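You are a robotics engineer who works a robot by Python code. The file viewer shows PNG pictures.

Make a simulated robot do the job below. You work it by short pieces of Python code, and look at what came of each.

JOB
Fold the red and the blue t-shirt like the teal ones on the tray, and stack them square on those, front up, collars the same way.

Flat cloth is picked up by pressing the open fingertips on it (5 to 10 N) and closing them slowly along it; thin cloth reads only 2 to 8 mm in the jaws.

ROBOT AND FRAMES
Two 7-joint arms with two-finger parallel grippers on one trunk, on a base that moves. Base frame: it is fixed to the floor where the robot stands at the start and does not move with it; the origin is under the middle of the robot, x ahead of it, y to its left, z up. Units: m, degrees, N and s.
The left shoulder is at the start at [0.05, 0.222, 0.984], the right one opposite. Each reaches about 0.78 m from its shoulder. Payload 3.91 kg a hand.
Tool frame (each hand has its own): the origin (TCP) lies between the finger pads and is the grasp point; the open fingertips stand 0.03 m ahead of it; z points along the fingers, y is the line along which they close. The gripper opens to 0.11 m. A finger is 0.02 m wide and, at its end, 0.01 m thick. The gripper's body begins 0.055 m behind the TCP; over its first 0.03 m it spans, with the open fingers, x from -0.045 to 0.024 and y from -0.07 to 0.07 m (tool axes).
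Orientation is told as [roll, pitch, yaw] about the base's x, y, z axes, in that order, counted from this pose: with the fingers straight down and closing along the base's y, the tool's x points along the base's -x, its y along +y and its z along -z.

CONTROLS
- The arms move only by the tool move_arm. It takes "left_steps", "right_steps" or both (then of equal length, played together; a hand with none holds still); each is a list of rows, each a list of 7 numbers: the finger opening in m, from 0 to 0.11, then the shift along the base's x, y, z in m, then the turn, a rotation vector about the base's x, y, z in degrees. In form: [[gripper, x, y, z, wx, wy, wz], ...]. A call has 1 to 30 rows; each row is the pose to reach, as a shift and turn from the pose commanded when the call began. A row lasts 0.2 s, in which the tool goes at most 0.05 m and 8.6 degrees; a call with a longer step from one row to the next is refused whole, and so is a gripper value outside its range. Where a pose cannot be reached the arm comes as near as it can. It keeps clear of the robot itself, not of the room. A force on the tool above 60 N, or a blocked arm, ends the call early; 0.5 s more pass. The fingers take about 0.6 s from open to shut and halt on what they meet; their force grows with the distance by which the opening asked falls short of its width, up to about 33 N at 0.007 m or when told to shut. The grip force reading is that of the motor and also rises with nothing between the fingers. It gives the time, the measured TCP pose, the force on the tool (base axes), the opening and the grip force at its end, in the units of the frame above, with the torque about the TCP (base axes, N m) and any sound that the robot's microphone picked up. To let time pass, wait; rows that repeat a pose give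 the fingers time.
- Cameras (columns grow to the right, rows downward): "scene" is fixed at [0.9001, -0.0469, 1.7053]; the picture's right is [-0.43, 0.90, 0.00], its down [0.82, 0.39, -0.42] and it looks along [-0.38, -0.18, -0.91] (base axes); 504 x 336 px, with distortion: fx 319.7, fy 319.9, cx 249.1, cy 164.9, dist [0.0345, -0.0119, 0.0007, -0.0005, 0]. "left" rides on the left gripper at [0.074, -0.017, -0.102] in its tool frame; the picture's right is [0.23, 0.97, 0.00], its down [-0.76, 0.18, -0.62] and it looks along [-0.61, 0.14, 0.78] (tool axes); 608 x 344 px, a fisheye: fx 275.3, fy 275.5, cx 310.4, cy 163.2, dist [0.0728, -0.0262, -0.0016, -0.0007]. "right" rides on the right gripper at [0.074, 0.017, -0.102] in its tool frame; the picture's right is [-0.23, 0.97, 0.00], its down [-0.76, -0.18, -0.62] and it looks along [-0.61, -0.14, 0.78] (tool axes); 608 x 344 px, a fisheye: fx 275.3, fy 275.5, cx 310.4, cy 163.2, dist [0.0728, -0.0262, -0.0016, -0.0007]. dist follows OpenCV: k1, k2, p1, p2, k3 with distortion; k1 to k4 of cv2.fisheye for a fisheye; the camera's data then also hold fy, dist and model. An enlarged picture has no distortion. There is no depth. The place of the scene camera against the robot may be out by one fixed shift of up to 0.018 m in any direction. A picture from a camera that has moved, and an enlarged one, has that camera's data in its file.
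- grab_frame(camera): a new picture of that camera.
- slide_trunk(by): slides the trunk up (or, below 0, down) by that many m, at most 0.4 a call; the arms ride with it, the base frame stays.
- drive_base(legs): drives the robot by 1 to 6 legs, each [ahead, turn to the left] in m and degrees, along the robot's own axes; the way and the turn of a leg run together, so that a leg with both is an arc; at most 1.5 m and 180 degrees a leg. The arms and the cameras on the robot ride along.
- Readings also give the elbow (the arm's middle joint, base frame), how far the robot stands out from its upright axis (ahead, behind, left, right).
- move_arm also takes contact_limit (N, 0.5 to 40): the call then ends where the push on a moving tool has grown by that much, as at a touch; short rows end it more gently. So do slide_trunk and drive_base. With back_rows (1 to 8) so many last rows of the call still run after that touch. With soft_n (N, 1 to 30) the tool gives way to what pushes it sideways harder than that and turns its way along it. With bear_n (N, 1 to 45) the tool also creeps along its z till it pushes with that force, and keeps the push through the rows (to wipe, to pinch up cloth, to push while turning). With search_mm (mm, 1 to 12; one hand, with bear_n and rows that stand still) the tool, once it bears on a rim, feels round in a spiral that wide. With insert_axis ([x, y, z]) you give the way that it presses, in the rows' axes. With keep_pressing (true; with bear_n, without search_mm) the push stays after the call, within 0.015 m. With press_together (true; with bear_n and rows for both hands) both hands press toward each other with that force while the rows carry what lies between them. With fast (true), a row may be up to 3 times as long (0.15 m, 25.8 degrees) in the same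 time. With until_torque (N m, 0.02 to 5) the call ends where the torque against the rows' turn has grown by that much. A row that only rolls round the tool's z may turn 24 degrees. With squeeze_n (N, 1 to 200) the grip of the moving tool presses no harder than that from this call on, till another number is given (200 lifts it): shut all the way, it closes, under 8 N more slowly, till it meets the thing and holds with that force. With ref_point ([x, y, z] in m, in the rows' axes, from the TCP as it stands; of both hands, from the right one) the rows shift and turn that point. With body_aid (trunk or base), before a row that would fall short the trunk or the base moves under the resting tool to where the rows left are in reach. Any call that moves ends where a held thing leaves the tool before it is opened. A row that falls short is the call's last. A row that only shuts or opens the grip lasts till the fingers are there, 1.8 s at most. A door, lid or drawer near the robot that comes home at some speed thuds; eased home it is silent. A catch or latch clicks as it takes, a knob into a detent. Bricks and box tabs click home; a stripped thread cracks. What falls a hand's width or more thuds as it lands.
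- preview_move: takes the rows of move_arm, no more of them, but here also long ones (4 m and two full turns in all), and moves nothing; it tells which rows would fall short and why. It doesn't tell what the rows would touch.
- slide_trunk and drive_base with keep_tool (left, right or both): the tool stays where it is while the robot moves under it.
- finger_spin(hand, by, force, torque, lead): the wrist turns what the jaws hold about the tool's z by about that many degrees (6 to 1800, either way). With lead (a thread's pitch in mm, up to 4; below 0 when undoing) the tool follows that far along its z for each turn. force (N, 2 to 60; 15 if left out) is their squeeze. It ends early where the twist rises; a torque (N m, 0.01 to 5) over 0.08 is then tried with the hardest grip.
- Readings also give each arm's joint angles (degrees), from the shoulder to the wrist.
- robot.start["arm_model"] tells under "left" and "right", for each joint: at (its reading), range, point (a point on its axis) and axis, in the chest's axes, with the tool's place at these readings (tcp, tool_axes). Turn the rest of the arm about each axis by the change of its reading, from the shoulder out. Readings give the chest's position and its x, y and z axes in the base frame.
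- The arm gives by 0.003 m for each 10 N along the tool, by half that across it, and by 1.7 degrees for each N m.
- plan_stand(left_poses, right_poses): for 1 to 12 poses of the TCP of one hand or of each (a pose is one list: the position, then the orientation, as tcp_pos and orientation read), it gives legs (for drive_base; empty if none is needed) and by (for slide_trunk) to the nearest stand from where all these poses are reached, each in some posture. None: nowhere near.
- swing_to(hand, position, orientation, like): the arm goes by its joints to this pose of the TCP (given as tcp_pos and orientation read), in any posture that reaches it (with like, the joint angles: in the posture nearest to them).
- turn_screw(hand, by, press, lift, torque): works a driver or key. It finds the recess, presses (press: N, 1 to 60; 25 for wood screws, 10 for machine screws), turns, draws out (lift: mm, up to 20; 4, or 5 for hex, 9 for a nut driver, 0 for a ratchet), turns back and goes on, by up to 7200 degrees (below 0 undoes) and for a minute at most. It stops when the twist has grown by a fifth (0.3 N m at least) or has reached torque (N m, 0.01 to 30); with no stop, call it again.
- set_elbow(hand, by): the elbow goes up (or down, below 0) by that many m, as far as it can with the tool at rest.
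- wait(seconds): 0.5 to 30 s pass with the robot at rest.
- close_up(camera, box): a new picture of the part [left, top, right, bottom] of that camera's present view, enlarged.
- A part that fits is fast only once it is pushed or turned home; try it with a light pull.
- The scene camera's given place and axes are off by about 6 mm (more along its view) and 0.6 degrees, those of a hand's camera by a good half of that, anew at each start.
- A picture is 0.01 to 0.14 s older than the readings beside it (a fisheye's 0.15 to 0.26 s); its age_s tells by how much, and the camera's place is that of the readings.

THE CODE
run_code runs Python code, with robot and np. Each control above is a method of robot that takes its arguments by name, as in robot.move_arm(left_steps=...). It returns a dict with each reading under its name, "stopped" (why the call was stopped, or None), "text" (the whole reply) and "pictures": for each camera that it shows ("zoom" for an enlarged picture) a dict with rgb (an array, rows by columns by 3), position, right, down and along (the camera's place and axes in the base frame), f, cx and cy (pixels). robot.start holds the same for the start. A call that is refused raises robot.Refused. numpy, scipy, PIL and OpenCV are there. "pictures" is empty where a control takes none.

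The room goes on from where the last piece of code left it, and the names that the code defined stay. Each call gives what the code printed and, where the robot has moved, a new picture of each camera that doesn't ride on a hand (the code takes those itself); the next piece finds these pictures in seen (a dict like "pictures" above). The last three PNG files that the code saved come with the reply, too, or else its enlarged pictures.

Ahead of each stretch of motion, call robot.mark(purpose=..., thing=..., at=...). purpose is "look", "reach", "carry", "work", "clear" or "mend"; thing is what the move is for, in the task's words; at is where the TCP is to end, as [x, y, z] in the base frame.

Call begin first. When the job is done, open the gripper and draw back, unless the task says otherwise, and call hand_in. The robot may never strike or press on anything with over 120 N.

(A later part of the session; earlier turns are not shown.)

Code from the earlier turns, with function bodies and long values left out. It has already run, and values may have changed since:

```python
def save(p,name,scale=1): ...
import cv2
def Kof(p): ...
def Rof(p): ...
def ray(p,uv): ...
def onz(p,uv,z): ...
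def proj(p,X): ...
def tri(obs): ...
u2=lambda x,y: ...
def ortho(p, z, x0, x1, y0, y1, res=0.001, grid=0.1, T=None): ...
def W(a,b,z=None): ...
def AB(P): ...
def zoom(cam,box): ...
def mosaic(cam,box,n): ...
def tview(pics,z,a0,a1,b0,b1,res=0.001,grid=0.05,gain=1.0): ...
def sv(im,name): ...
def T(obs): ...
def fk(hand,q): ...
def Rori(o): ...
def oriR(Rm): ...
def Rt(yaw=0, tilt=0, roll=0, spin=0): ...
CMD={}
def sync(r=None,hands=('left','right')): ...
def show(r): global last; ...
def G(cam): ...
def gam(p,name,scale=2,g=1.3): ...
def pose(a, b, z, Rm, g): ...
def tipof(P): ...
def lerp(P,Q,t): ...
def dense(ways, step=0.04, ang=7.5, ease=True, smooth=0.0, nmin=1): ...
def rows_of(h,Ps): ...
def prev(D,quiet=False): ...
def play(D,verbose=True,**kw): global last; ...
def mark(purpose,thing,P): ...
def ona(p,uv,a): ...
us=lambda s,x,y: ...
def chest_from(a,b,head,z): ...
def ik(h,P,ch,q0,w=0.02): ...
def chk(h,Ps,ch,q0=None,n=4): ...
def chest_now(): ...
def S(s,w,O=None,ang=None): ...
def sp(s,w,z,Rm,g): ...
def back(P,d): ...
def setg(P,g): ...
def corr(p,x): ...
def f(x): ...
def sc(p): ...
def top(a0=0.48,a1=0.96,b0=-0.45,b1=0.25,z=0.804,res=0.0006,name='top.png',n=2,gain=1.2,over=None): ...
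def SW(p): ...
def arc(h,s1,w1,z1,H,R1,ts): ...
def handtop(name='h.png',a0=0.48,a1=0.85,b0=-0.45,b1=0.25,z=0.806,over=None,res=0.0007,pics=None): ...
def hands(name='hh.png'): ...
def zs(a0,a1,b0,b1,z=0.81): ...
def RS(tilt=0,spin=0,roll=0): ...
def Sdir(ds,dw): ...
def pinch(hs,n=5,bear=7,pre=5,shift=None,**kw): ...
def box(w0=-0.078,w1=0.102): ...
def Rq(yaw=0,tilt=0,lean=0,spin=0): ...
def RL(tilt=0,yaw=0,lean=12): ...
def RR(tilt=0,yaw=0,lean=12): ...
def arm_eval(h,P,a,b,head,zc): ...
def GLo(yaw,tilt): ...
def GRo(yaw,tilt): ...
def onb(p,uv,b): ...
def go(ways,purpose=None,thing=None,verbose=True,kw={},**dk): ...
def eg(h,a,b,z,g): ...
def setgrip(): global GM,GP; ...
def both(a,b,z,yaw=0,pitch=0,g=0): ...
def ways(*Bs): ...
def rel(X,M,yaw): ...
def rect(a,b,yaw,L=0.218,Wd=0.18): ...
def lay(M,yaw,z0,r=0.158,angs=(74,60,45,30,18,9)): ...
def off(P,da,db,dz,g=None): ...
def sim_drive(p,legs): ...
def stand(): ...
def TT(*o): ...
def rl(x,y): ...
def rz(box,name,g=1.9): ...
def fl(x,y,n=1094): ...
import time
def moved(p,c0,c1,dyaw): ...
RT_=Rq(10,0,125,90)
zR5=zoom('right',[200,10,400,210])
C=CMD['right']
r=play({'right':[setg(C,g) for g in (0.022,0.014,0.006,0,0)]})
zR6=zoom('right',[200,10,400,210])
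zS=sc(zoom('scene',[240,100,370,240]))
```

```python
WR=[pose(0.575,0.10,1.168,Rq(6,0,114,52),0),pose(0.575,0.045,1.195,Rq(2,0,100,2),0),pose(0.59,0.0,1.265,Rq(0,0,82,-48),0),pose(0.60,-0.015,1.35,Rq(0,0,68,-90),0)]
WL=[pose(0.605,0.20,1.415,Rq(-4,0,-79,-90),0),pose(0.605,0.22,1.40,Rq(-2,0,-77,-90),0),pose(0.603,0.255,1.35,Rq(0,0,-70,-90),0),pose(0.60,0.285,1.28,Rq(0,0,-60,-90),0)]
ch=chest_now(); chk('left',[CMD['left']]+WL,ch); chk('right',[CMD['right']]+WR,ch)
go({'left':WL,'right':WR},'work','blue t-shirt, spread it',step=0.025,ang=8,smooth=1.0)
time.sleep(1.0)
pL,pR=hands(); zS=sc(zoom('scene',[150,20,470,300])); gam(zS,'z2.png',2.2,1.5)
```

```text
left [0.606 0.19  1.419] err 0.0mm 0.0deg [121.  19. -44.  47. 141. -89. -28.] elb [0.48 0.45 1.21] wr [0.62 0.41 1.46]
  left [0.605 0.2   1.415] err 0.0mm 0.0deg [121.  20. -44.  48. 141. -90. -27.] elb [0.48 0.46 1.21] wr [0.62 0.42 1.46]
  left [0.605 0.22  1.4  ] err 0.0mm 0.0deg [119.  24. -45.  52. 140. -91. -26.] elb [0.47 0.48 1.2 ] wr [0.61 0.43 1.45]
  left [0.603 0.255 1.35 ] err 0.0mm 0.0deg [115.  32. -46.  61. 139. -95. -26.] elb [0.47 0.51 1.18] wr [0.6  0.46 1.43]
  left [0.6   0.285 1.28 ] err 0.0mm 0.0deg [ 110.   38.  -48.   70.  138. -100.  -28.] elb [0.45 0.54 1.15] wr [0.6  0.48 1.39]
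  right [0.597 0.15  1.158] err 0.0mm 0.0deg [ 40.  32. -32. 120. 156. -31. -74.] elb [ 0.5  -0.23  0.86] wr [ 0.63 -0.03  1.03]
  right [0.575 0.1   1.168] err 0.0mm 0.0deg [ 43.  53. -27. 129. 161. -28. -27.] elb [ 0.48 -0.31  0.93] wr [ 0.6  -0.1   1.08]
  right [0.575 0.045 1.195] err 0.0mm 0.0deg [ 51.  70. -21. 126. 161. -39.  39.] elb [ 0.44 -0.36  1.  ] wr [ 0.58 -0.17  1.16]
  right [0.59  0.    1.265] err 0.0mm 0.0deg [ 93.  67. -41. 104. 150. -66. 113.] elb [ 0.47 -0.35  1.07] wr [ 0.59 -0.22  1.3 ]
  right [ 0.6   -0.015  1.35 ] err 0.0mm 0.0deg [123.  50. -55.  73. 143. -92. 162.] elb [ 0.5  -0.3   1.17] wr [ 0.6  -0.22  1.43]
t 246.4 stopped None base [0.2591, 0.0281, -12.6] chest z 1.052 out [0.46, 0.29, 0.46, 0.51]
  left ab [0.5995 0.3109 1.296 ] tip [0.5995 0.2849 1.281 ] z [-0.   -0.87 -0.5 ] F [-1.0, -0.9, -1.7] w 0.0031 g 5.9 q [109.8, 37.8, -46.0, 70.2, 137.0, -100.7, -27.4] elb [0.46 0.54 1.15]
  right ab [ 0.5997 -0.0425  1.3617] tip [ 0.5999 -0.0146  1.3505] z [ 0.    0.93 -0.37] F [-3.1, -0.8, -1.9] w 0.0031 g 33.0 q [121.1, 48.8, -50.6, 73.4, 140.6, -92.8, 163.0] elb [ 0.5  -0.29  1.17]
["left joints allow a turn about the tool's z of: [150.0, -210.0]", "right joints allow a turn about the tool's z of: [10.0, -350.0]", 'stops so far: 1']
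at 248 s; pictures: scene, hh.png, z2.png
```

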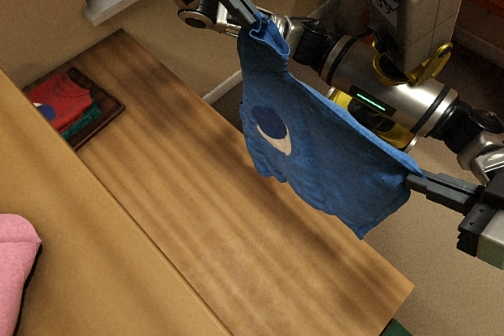

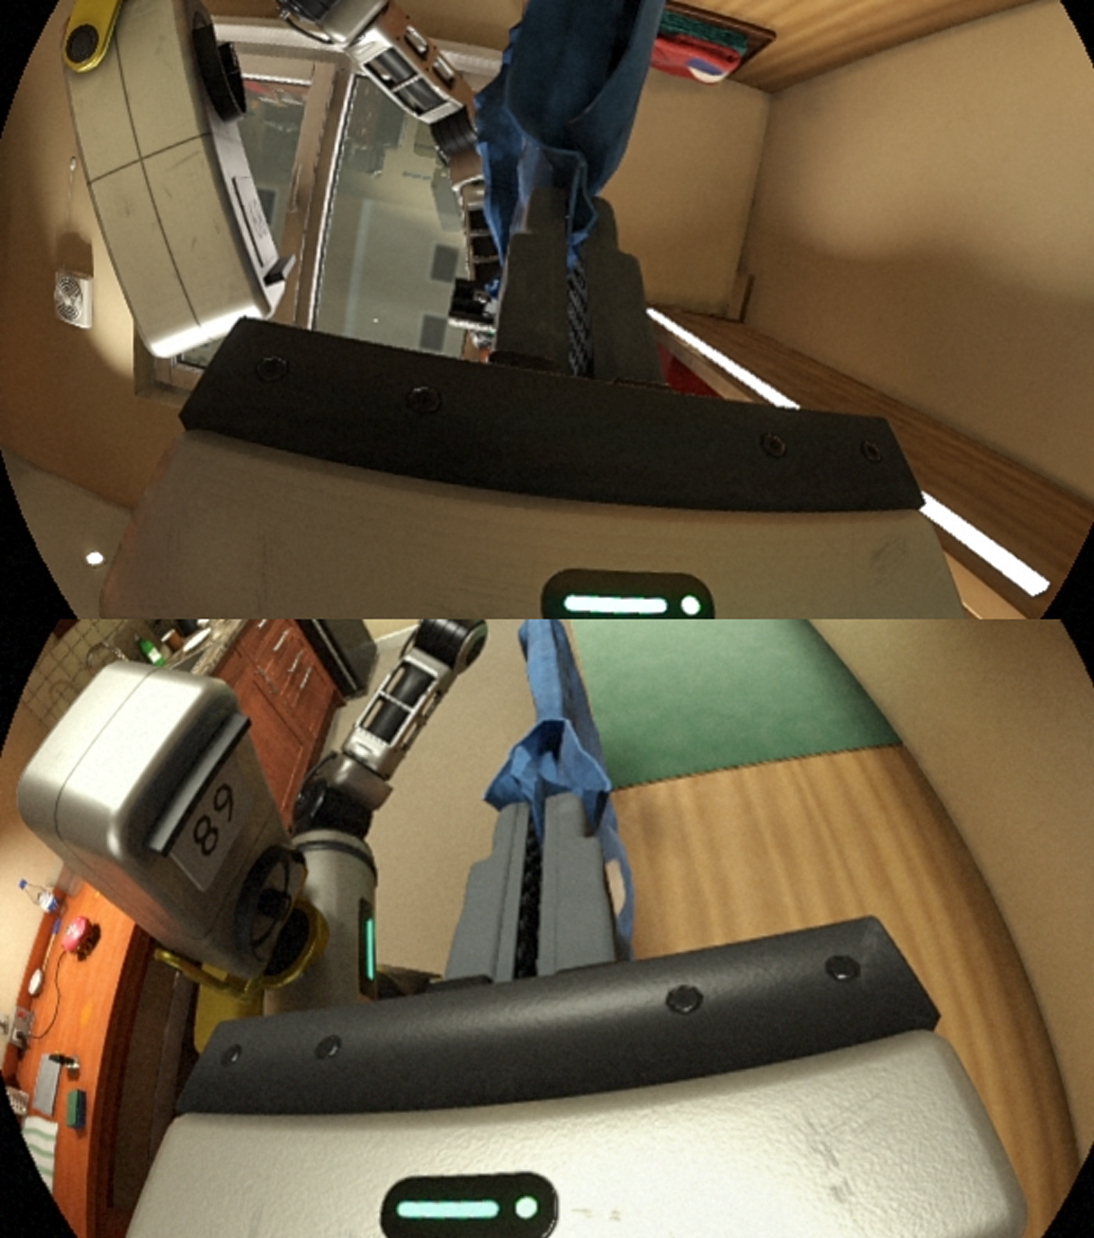

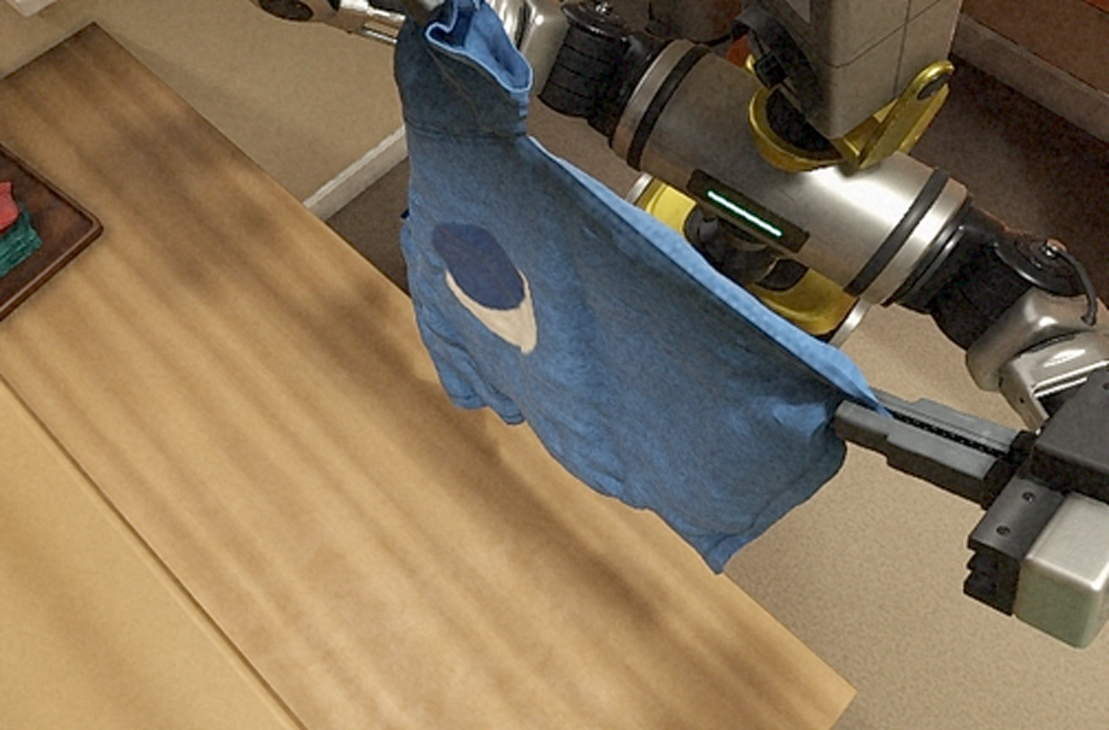

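```python
def pview(pics,a,b0,b1,z0,z1,res=0.0006):
    bs=np.arange(b0,b1,res); zs_=np.arange(z1,z0,-res); B,Z=np.meshgrid(bs,zs_)
    o=W(a,0,0); eb=W(0,1,0)-W(0,0,0); X=o+B[...,None]*eb+Z[...,None]*np.array([0,0,1.])
    out=np.zeros(B.shape+(3,),np.uint8)
    for p in pics:
        uv=proj(p,X.reshape(-1,3)).reshape(B.shape+(2,)).astype(np.float32); h,w=p['rgb'].shape[:2]
        m=(uv[...,0]>=0)&(uv[...,0]<w-1)&(uv[...,1]>=0)&(uv[...,1]<h-1)
        im=cv2.remap(np.ascontiguousarray(p['rgb']),uv[...,0],uv[...,1],cv2.INTER_CUBIC); out[m]=im[m]
    out=(255*(out/255.)**(1/1.5)).astype(np.uint8)
    for b in np.arange(np.ceil(b0*10)/10,b1,0.1): x=int((b-b0)/res); cv2.line(out,(x,0),(x,out.shape[0]),(255,255,0),1); cv2.putText(out,'%.1f'%b,(x+2,14),0,0.5,(255,255,0),1)
    for z in np.arange(np.ceil(z0*10)/10,z1,0.1): y=int((z1-z)/res); cv2.line(out,(0,y),(out.shape[1],y),(255,255,0),1); cv2.putText(out,'%.1f'%z,(2,y-2),0,0.5,(255,255,0),1)
    return out
pics=[sc(G('scene'))]+[sc(p) for p in mosaic('scene',[225,0,430,260],2)]
sv(pview(pics,0.60,-0.2,0.4,0.78,1.42),'z1.png')
zl=zoom('left',[230,0,400,140]); gam({'rgb':zl['rgb'][::-1,::-1]},'z3.png',1.5,1.9)
```

```text
at 248 s; pictures: z1.png, z3.png
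```

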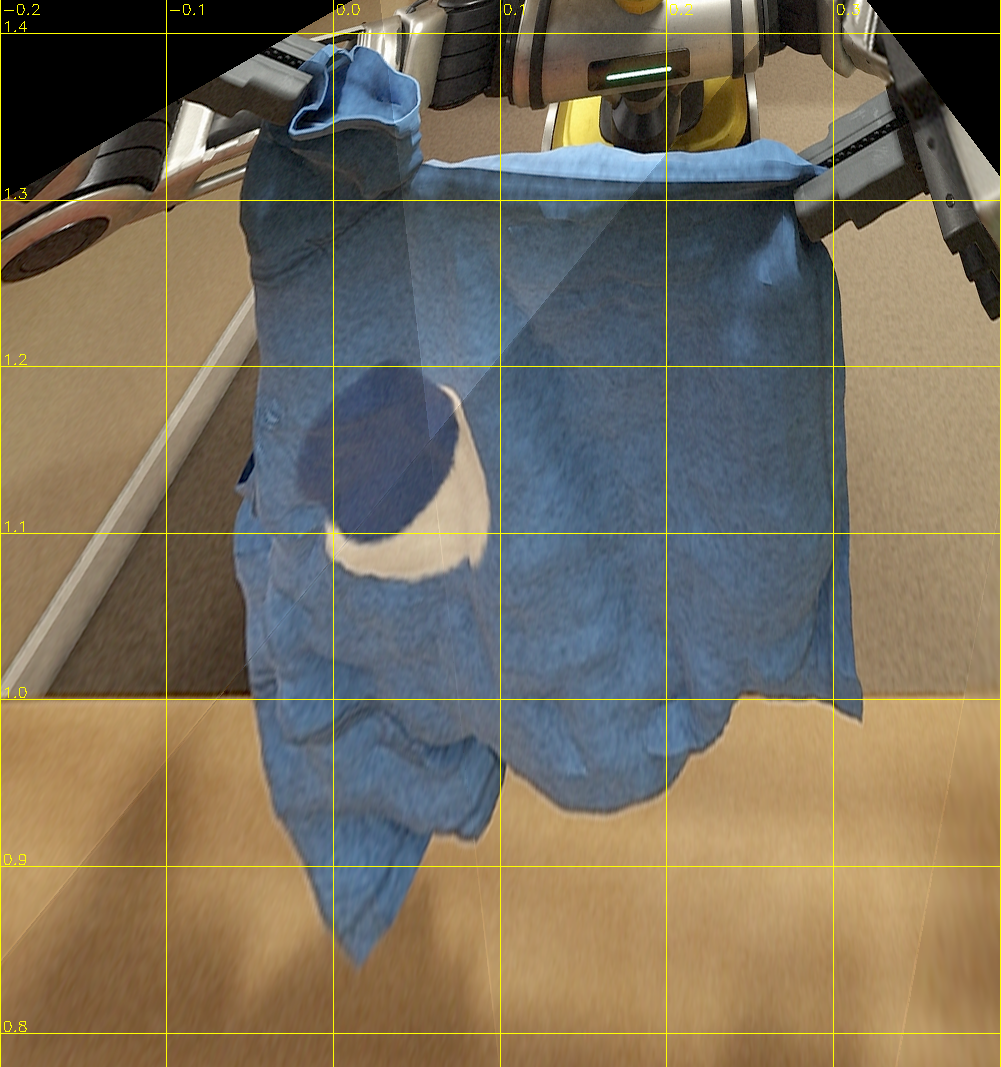

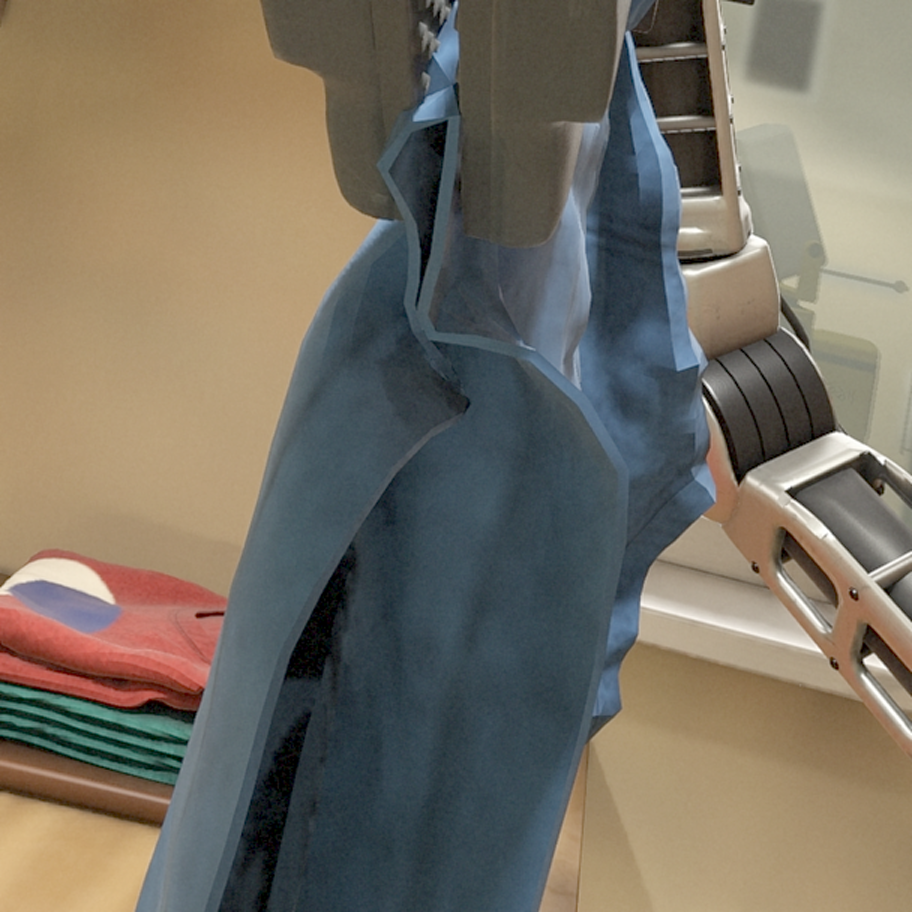

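```python
bl,br=0.285,-0.022
WL=[pose(0.49,bl,1.245,Rq(0,0,-58,-90),0),pose(0.485,bl,1.03,Rq(0,0,-48,-90),0),pose(0.60,bl,0.97,Rq(0,8,-42,-90),0),pose(0.72,bl,0.915,Rq(0,22,-34,-90),0)]
WR=[pose(0.49,br,1.33,Rq(0,0,66,-90),0),pose(0.485,br,1.12,Rq(0,0,55,-90),0),pose(0.635,br,1.05,Rq(0,10,48,-90),0),pose(0.795,br,0.96,Rq(0,26,40,-90),0)]
FL=[pose(0.895,bl,0.865,Rq(0,48,-25,-90),0)]; FR=[pose(0.98,br,0.89,Rq(0,52,28,-90),0)]
ch=chest_now(); chk('left',[CMD['left']]+WL+FL,ch); chk('right',[CMD['right']]+WR+FR,ch)
D=dense({'left':WL+FL,'right':WR+FR},step=0.03,smooth=1.5); print(len(D['left'])); print(prev({h:D[h][::2] for h in D},True)['text'])
```

```text
left [0.6   0.285 1.28 ] err 0.0mm 0.0deg [ 110.   38.  -46.   70.  137. -101.  -28.] elb [0.46 0.54 1.15] wr [0.6  0.48 1.39]
  left [0.49  0.285 1.245] err 0.0mm 0.0deg [105.  54. -40.  99. 146. -92. -16.] elb [0.4  0.59 1.11] wr [0.49 0.47 1.36]
  left [0.485 0.285 1.03 ] err 0.0mm 0.0deg [ 77.  76. -45. 130. 138. -77. -36.] elb [0.31 0.63 1.05] wr [0.48 0.45 1.18]
  left [0.6   0.285 0.97 ] err 0.0mm 0.0deg [ 74.  61. -55. 116. 116. -77. -45.] elb [0.38 0.61 1.02] wr [0.58 0.43 1.13]
  left [0.72  0.285 0.915] err 0.0mm 0.0deg [ 74.  49. -62. 101.  95. -69. -56.] elb [0.43 0.58 1.  ] wr [0.65 0.41 1.08]
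  left [0.895 0.285 0.865] err 0.0mm 0.0deg [ 71.  31. -68.  72.  73. -44. -72.] elb [0.49 0.51 0.97] wr [0.75 0.38 1.  ]
  right [ 0.6   -0.015  1.35 ] err 0.0mm 0.0deg [121.  49. -51.  73. 141. -93. 163.] elb [ 0.5  -0.29  1.17] wr [ 0.6  -0.22  1.43]
  right [ 0.49  -0.022  1.33 ] err 0.0mm 0.0deg [140.  65. -69.  94. 157. -84. 169.] elb [ 0.43 -0.35  1.17] wr [ 0.49 -0.22  1.42]
  right [ 0.485 -0.022  1.12 ] err 0.0mm 0.0deg [127.  89. -77. 130. 152. -75. 156.] elb [ 0.36 -0.39  1.07] wr [ 0.48 -0.2   1.25]
  right [ 0.635 -0.022  1.05 ] err 0.0mm 0.0deg [115.  77. -88. 116. 132. -69. 134.] elb [ 0.42 -0.37  1.09] wr [ 0.61 -0.19  1.19]
  right [ 0.795 -0.022  0.96 ] err 0.0mm 0.0deg [102.  62. -95.  96. 116. -53. 115.] elb [ 0.49 -0.33  1.08] wr [ 0.72 -0.16  1.11]
  right [ 0.98  -0.022  0.89 ] err 0.0mm 0.0deg [ 89.  40. -97.  63. 102. -26.  99.] elb [ 0.57 -0.25  1.05] wr [ 0.83 -0.13  1.01]
31
every row is in reach
at 248 s; pictures: scene
```

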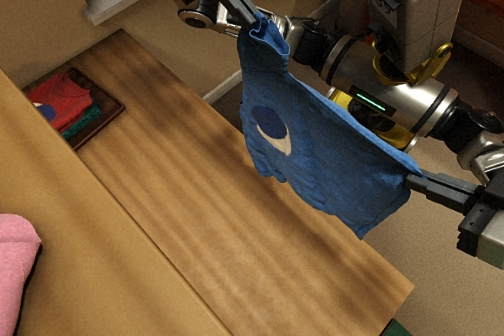

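```python
go({'left':WL,'right':WR},'work','blue t-shirt, lay it flat front down',step=0.028,smooth=1.5)
pL,pR=hands(); zS=sc(zoom('scene',[150,90,400,320])); gam(zS,'z2.png',2.2,1.5)
```

```text
t 253.5 stopped None base [0.2591, 0.0281, -12.6] chest z 1.0525 out [0.56, 0.29, 0.51, 0.54]
  left ab [0.7101 0.3015 0.9391] tip [0.7194 0.2847 0.9161] z [ 0.31 -0.56 -0.77] F [-0.7, -2.1, -0.3] w 0.0031 g 5.9 q [73.2, 48.6, -61.2, 100.9, 95.1, -70.0, -55.8] elb [0.43 0.58 1.  ]
  right ab [ 0.7852 -0.0408  0.9809] tip [ 0.7951 -0.0214  0.9602] z [ 0.33  0.64 -0.69] F [-2.5, -0.6, -0.5] w 0.0031 g 33.2 q [87.1, 61.4, -75.1, 95.5, 108.2, -59.6, 118.1] elb [ 0.5  -0.33  1.05]
["left joints allow a turn about the tool's z of: [110.0, -230.0]", "right joints allow a turn about the tool's z of: [50.0, -290.0]", 'stops so far: 1']
at 254 s; pictures: scene, hh.png, z2.png
```

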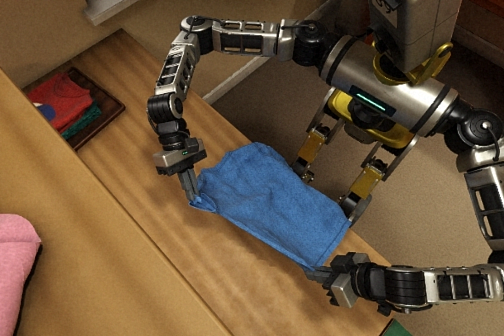

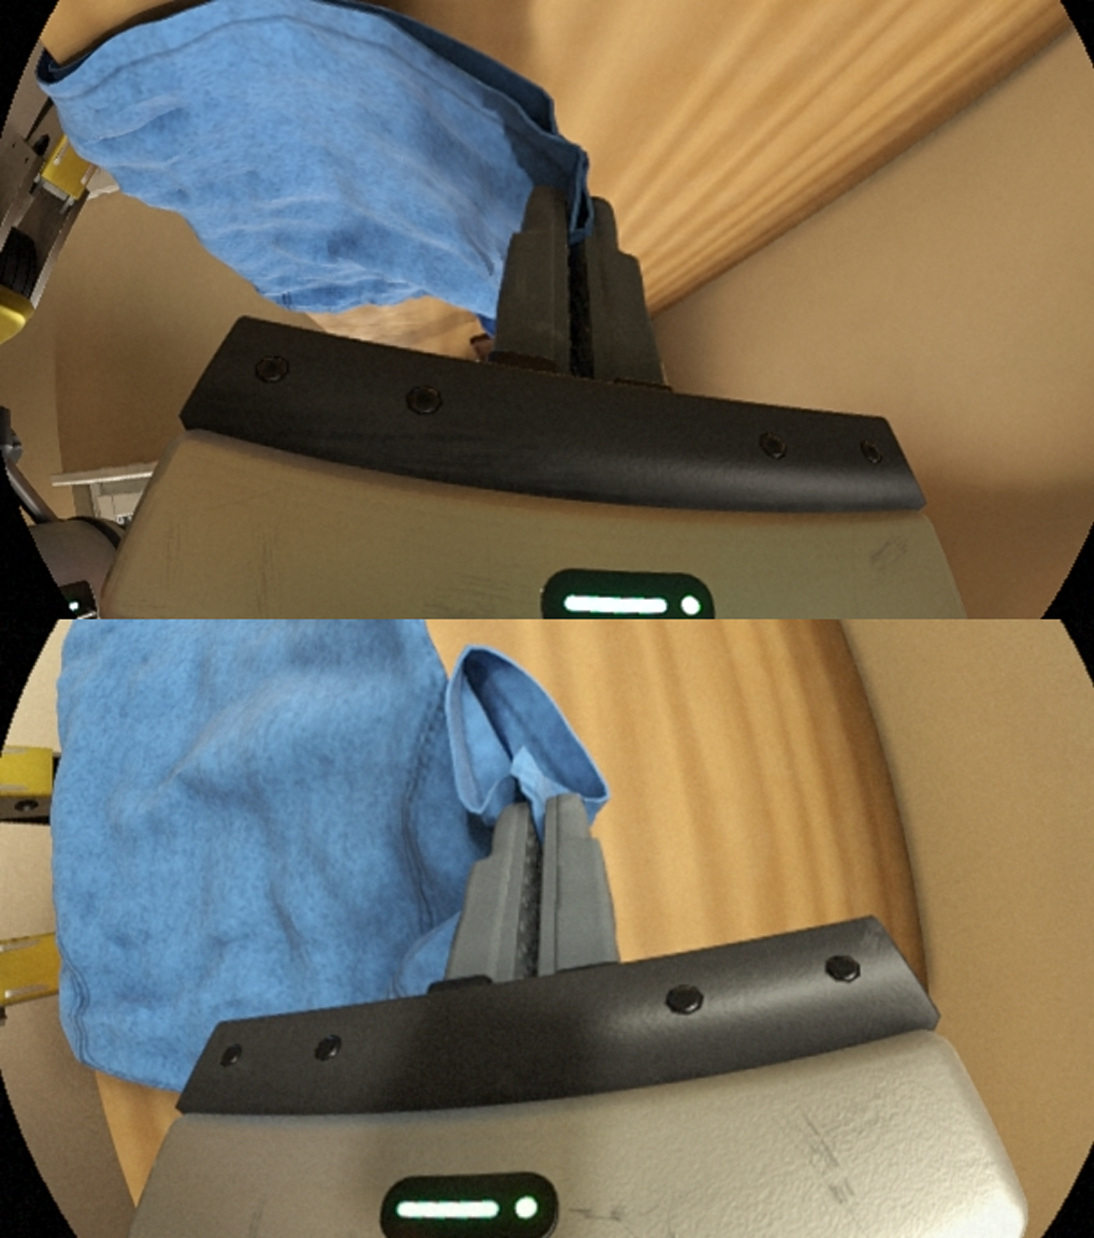

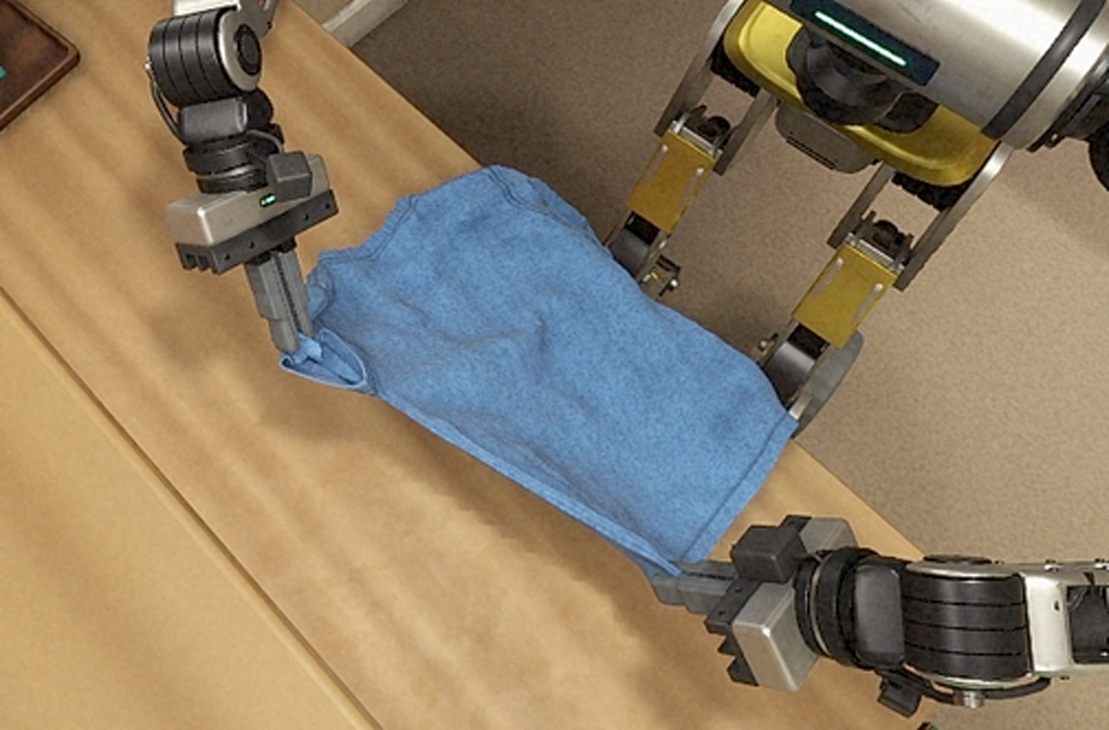

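```python
FL=[pose(0.915,bl,0.858,Rq(0,48,-25,-90),0)]; FR=[pose(0.985,br,0.88,Rq(0,52,28,-90),0)]
go({'left':FL,'right':FR},'work','blue t-shirt, lay it flat front down',step=0.028)
pics=top(0.46,1.02,-0.25,0.42); pL,pR=hands()
```

```text
t 256.7 stopped None base [0.2591, 0.0281, -12.6] chest z 1.0532 out [0.74, 0.29, 0.41, 0.46]
  left ab [0.8938 0.2974 0.8774] tip [0.9139 0.2846 0.8592] z [ 0.67 -0.43 -0.61] F [-0.4, -2.2, -1.3] w 0.0031 g 5.9 q [70.8, 26.6, -65.7, 64.5, 75.2, -43.5, -78.0] elb [0.5  0.49 0.97]
  right ab [ 0.9644 -0.036   0.8974] tip [ 0.9852 -0.0219  0.881 ] z [ 0.69  0.47 -0.55] F [-0.6, 0.0, -0.9] w 0.0031 g 32.3 q [79.3, 38.6, -80.1, 59.8, 91.4, -32.2, 97.7] elb [ 0.57 -0.24  1.01]
["left joints allow a turn about the tool's z of: [90.0, -290.0]", "right joints allow a turn about the tool's z of: [70.0, -270.0]", 'stops so far: 1']
at 257 s; pictures: scene, top.png, hh.png
```

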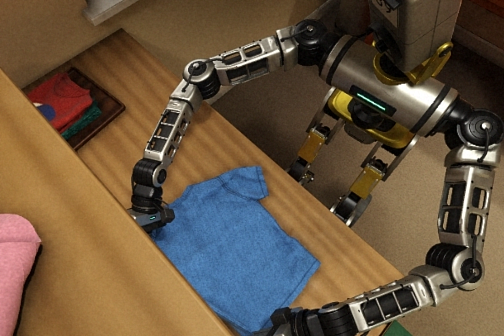

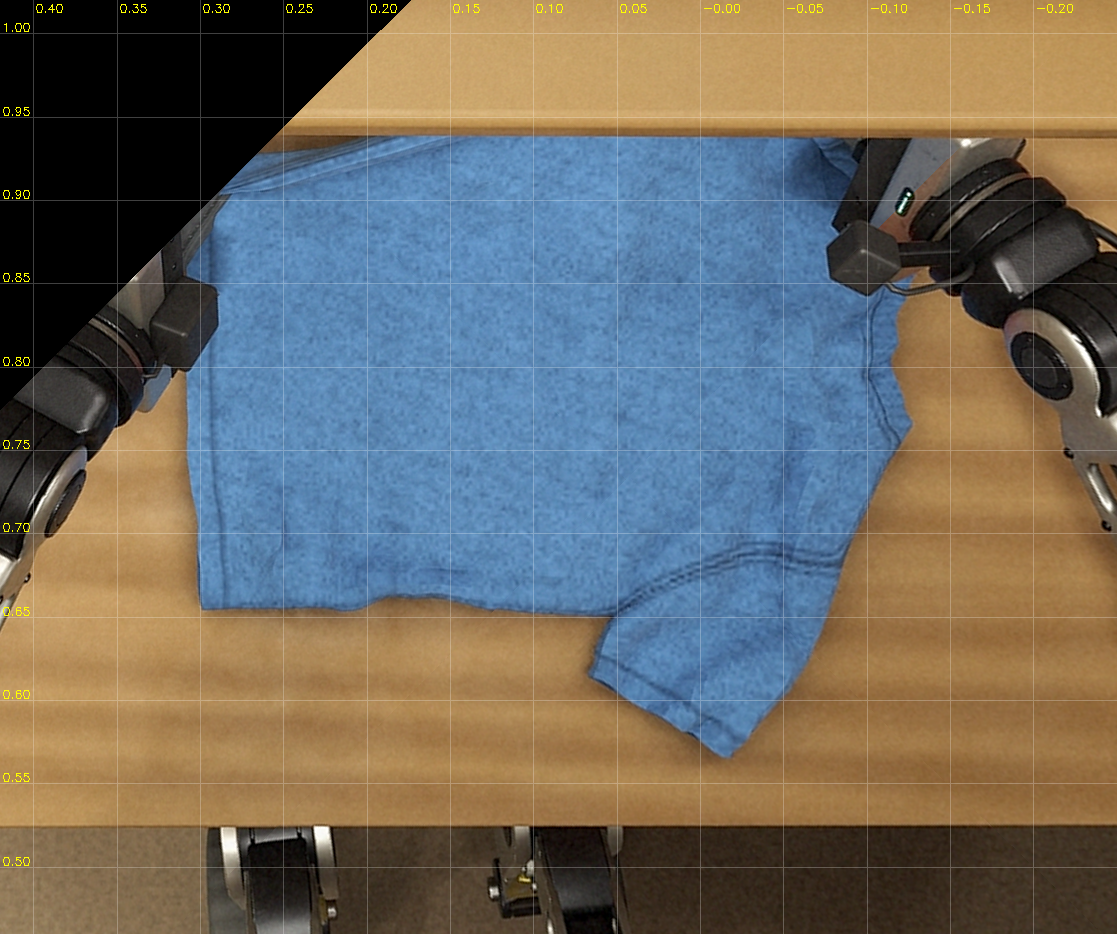

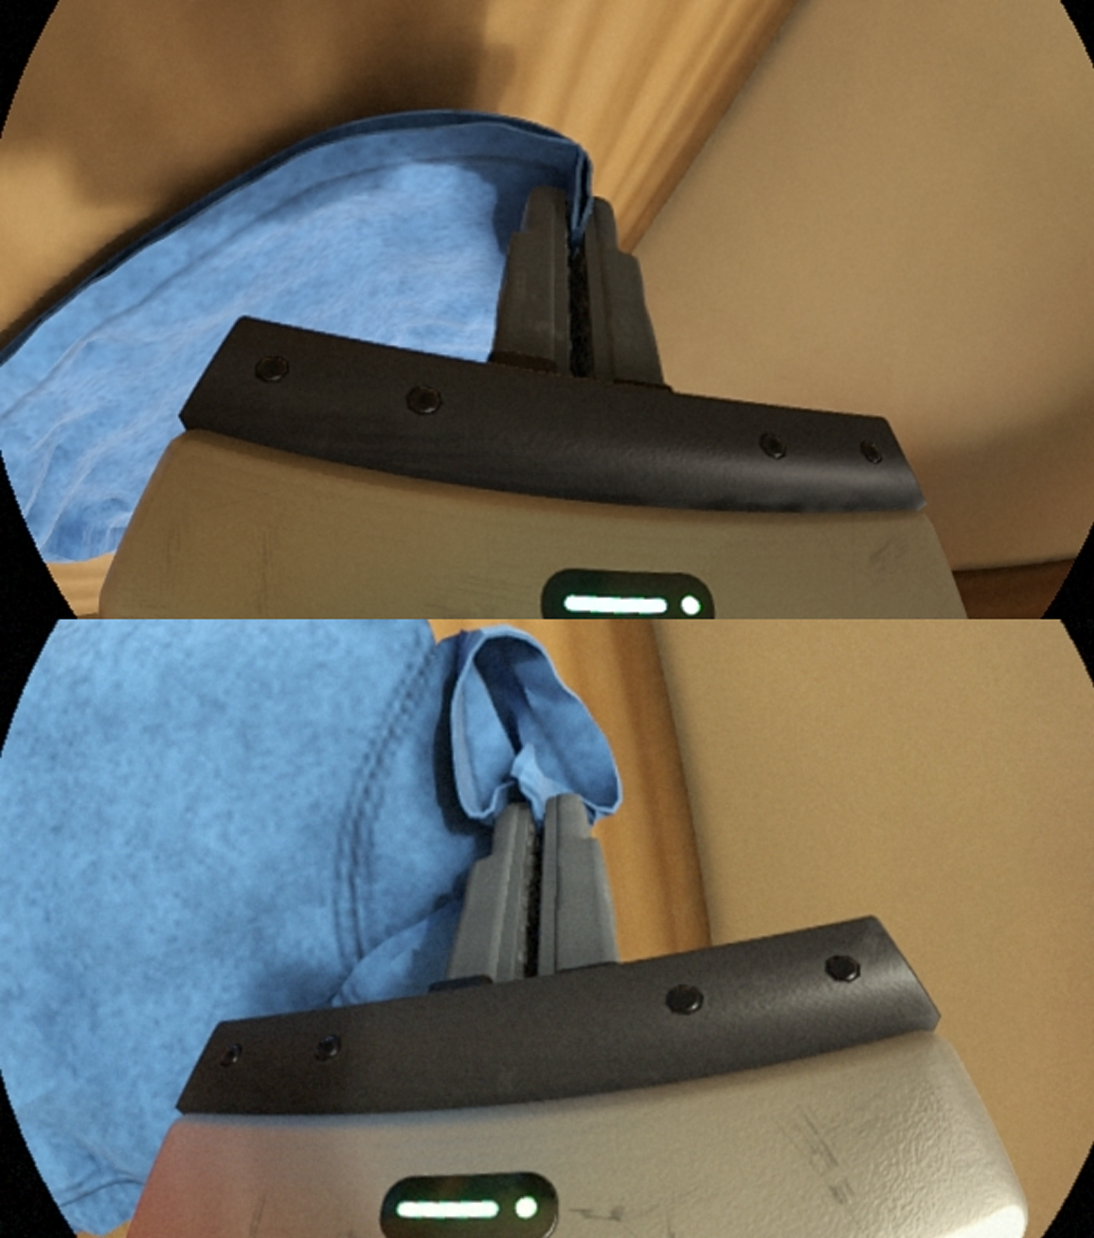

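```python
WL=[pose(0.908,bl,0.862,Rq(0,46,-25,-90),0),pose(0.897,bl,0.862,Rq(0,42,-24,-90),0),pose(0.884,bl,0.856,Rq(0,38,-23,-90),0),pose(0.874,bl,0.846,Rq(0,34,-22,-90),0)]
WR=[pose(0.945,br,0.912,Rq(0,47,28,-90),0),pose(0.885,br,0.922,Rq(0,41,28,-90),0),pose(0.83,br,0.897,Rq(0,36,28,-90),0),pose(0.802,br,0.862,Rq(0,32,28,-90),0)]
go({'left':WL,'right':WR},'work','blue t-shirt, fold the far side in',step=0.02,smooth=1.0)
pics=top(0.52,0.96,-0.22,0.40,z=0.808,over=[[(0.895,-0.15),(0.895,0.33)],[(0.81,-0.15),(0.81,0.33)]]); pL,pR=hands()
```

```text
t 259.9 stopped None base [0.2591, 0.0281, -12.6] chest z 1.0519 out [0.67, 0.29, 0.42, 0.54]
  left ab [0.8576 0.296  0.8696] tip [0.8731 0.2847 0.8465] z [ 0.52 -0.38 -0.77] F [0.2, -1.3, 0.5] w 0.0031 g 6.0 q [74.4, 27.9, -69.0, 68.5, 76.7, -57.6, -68.0] elb [0.5  0.49 0.99]
  right ab [ 0.7882 -0.0358  0.8855] tip [ 0.8022 -0.0217  0.8631] z [ 0.47  0.47 -0.75] F [-0.2, -1.7, 0.1] w 0.0031 g 33.0 q [83.8, 61.2, -86.6, 103.7, 82.8, -47.3, 132.7] elb [ 0.5  -0.33  1.04]
["left joints allow a turn about the tool's z of: [100.0, -280.0]", "right joints allow a turn about the tool's z of: [40.0, -300.0]", 'stops so far: 1']
at 260 s; pictures: scene, top.png, hh.png
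```

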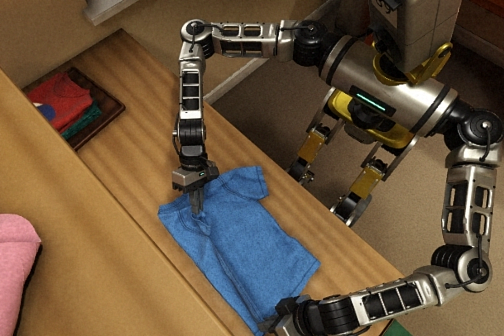

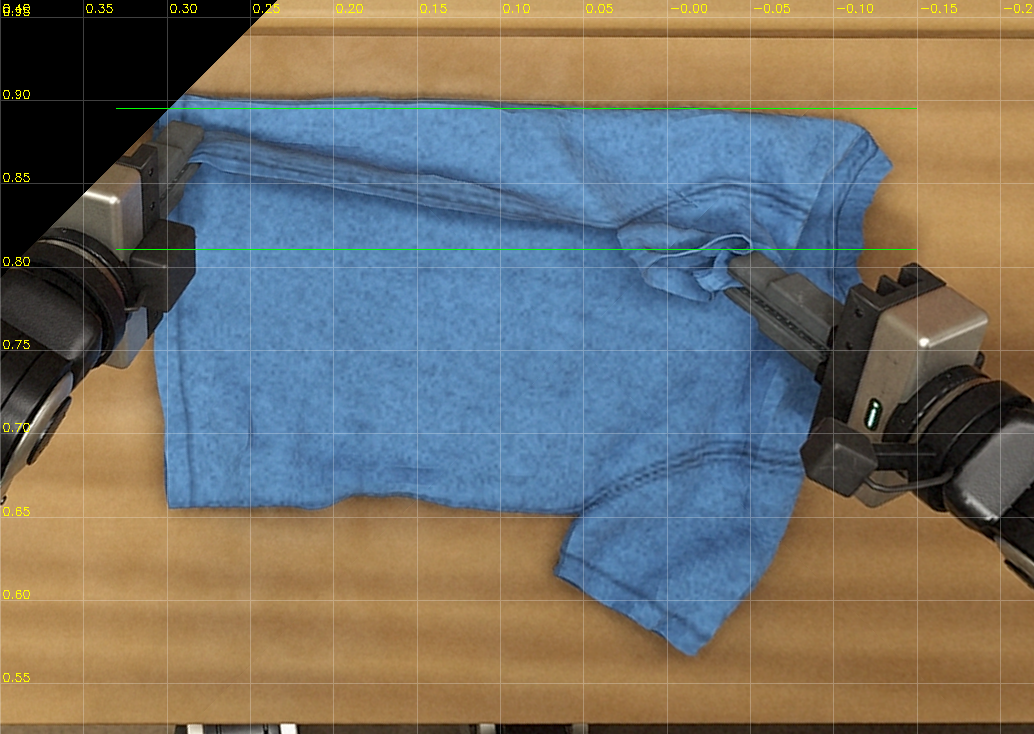

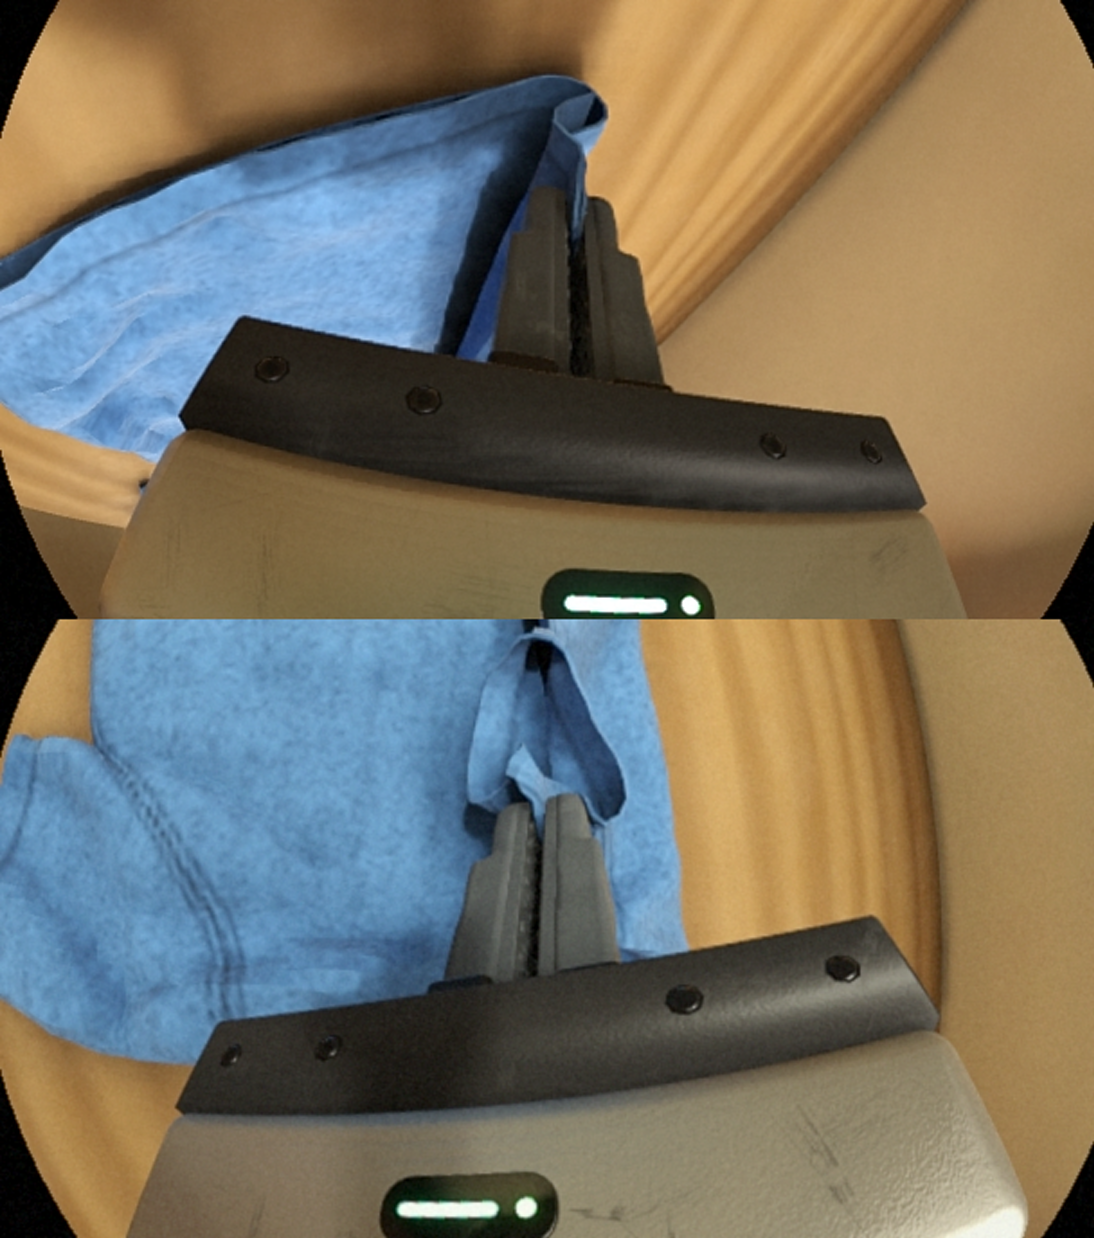

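```python
EL=pose(0.857,bl,0.834,Rq(0,32,-20,-90),0); ER=pose(0.795,br,0.843,Rq(0,32,26,-90),0)
D=dense({'left':[EL],'right':[ER]},step=0.01,ease=False)
D['left']+=[setg(EL,0.036)]; D['right']+=[setg(ER,0.034)]
mark('work','blue t-shirt, fold the far side in',ER); r=play(D,verbose=False)
WL=[pose(0.83,0.288,0.842,Rq(0,26,-18,-90),0.036),pose(0.76,0.29,0.875,Rq(0,12,-8,-90),0.036),pose(0.678,0.283,0.85,Rq(0,0,0,-90),0.036)]
WR=[pose(0.755,br,0.846,Rq(0,26,22,-90),0.034),pose(0.68,-0.02,0.875,Rq(0,12,10,-90),0.032),pose(0.597,-0.008,0.85,Rq(0,0,0,-90),0.032)]
go({'left':WL,'right':WR},'reach','blue t-shirt, near sleeve and hem corner',step=0.03,smooth=0.8)
pics=top(0.52,0.96,-0.22,0.40,z=0.808,over=[[(0.898,-0.15),(0.898,0.33)],[(0.812,-0.15),(0.812,0.33)],[(0.726,-0.15),(0.726,0.33)]]); pL,pR=hands()
```

```text
["left joints allow a turn about the tool's z of: [110.0, -280.0]", "right joints allow a turn about the tool's z of: [30.0, -310.0]", 'stops so far: 1']
t 263.6 stopped None base [0.2591, 0.0281, -12.6] chest z 1.0519 out [0.52, 0.29, 0.42, 0.5]
  left ab [0.6767 0.283  0.8805] tip [0.6768 0.283  0.8505] z [ 0.  0. -1.] F [1.5, -0.3, -0.5] w 0.0363 g 0.1 q [83.0, 30.8, -77.1, 94.8, 84.5, -99.6, -33.8] elb [0.5  0.51 1.02]
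  right ab [ 0.5974 -0.0082  0.8807] tip [ 0.5975 -0.0082  0.8507] z [ 0.  0. -1.] F [-0.6, -0.3, -0.9] w 0.0339 g 0.2 q [94.4, 50.3, -90.8, 125.4, 93.6, -90.4, 171.8] elb [ 0.54 -0.29  1.07]
["left joints allow a turn about the tool's z of: [130.0, -210.0]", "right joints allow a turn about the tool's z of: [0.0, -340.0]", 'stops so far: 1']
at 264 s; pictures: scene, top.png, hh.png
```

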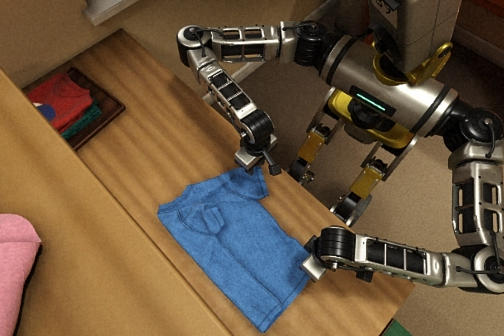

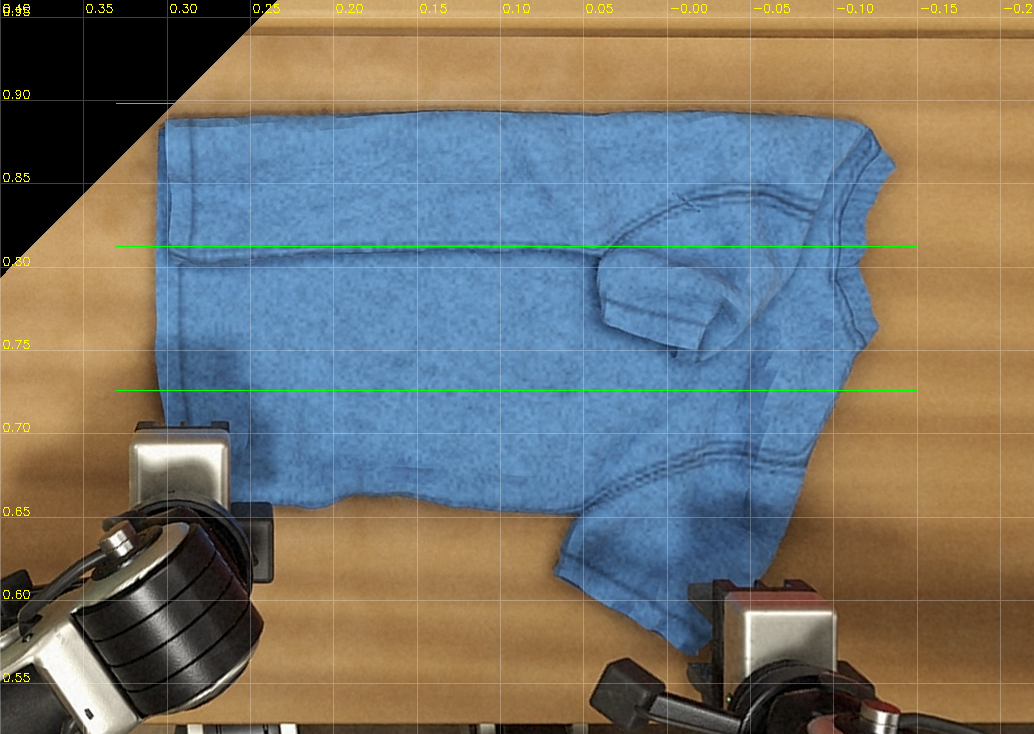

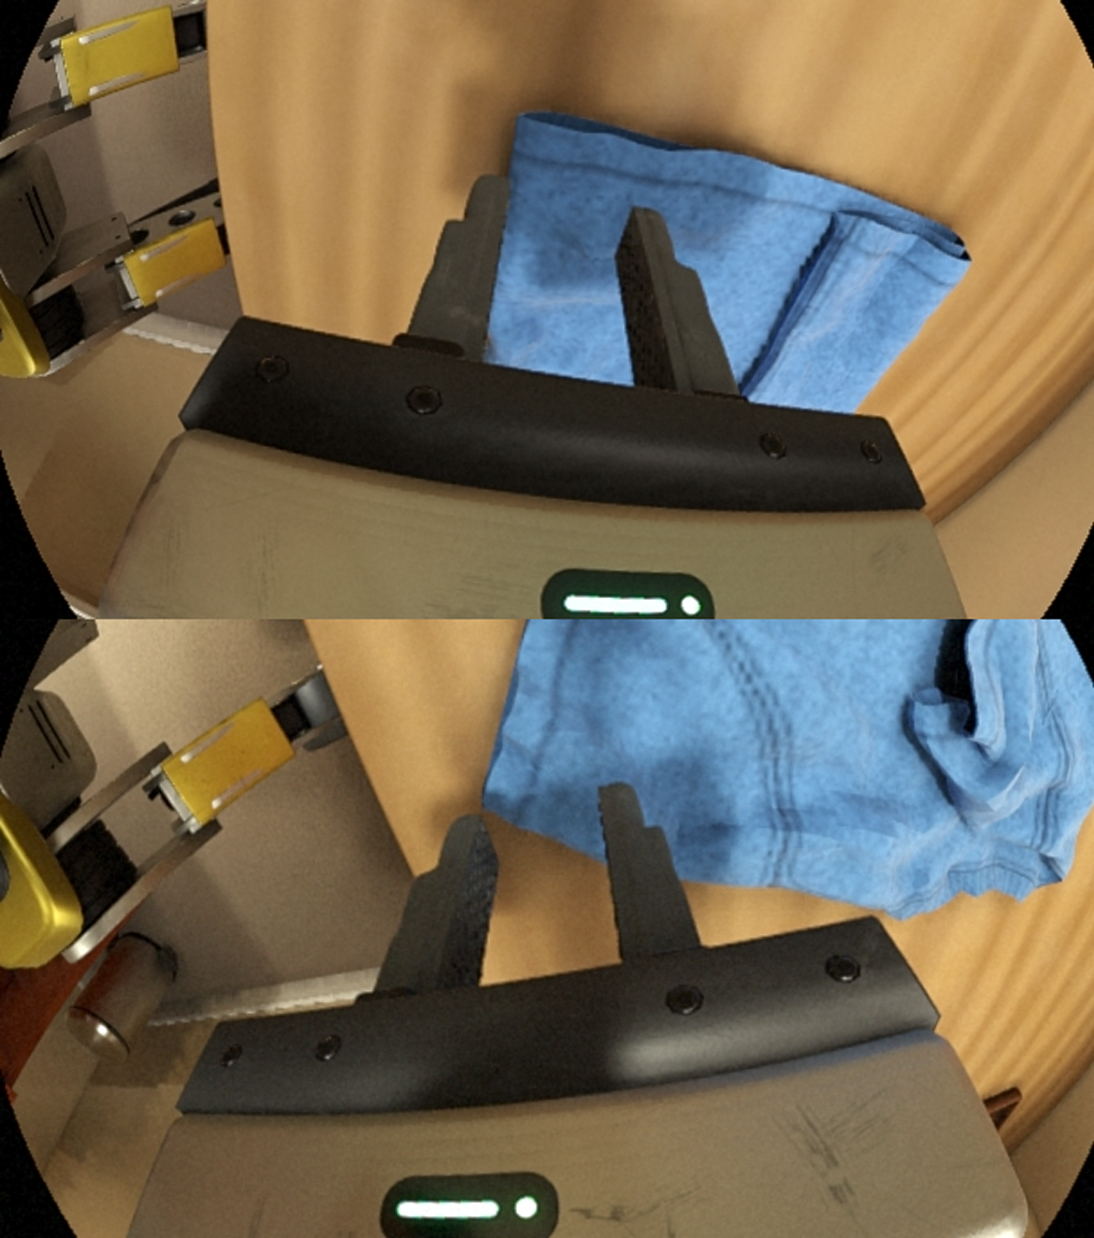

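```python
z1=zs(0.72,0.87,-0.09,0.07,z=0.815); gam(z1,'z1.png',2.2,1.4)
z2=zoom('right',[470,0,608,140]); gam(z2,'z2.png',1.6,1.4)
```

```text
at 264 s; pictures: z1.png, z2.png
```

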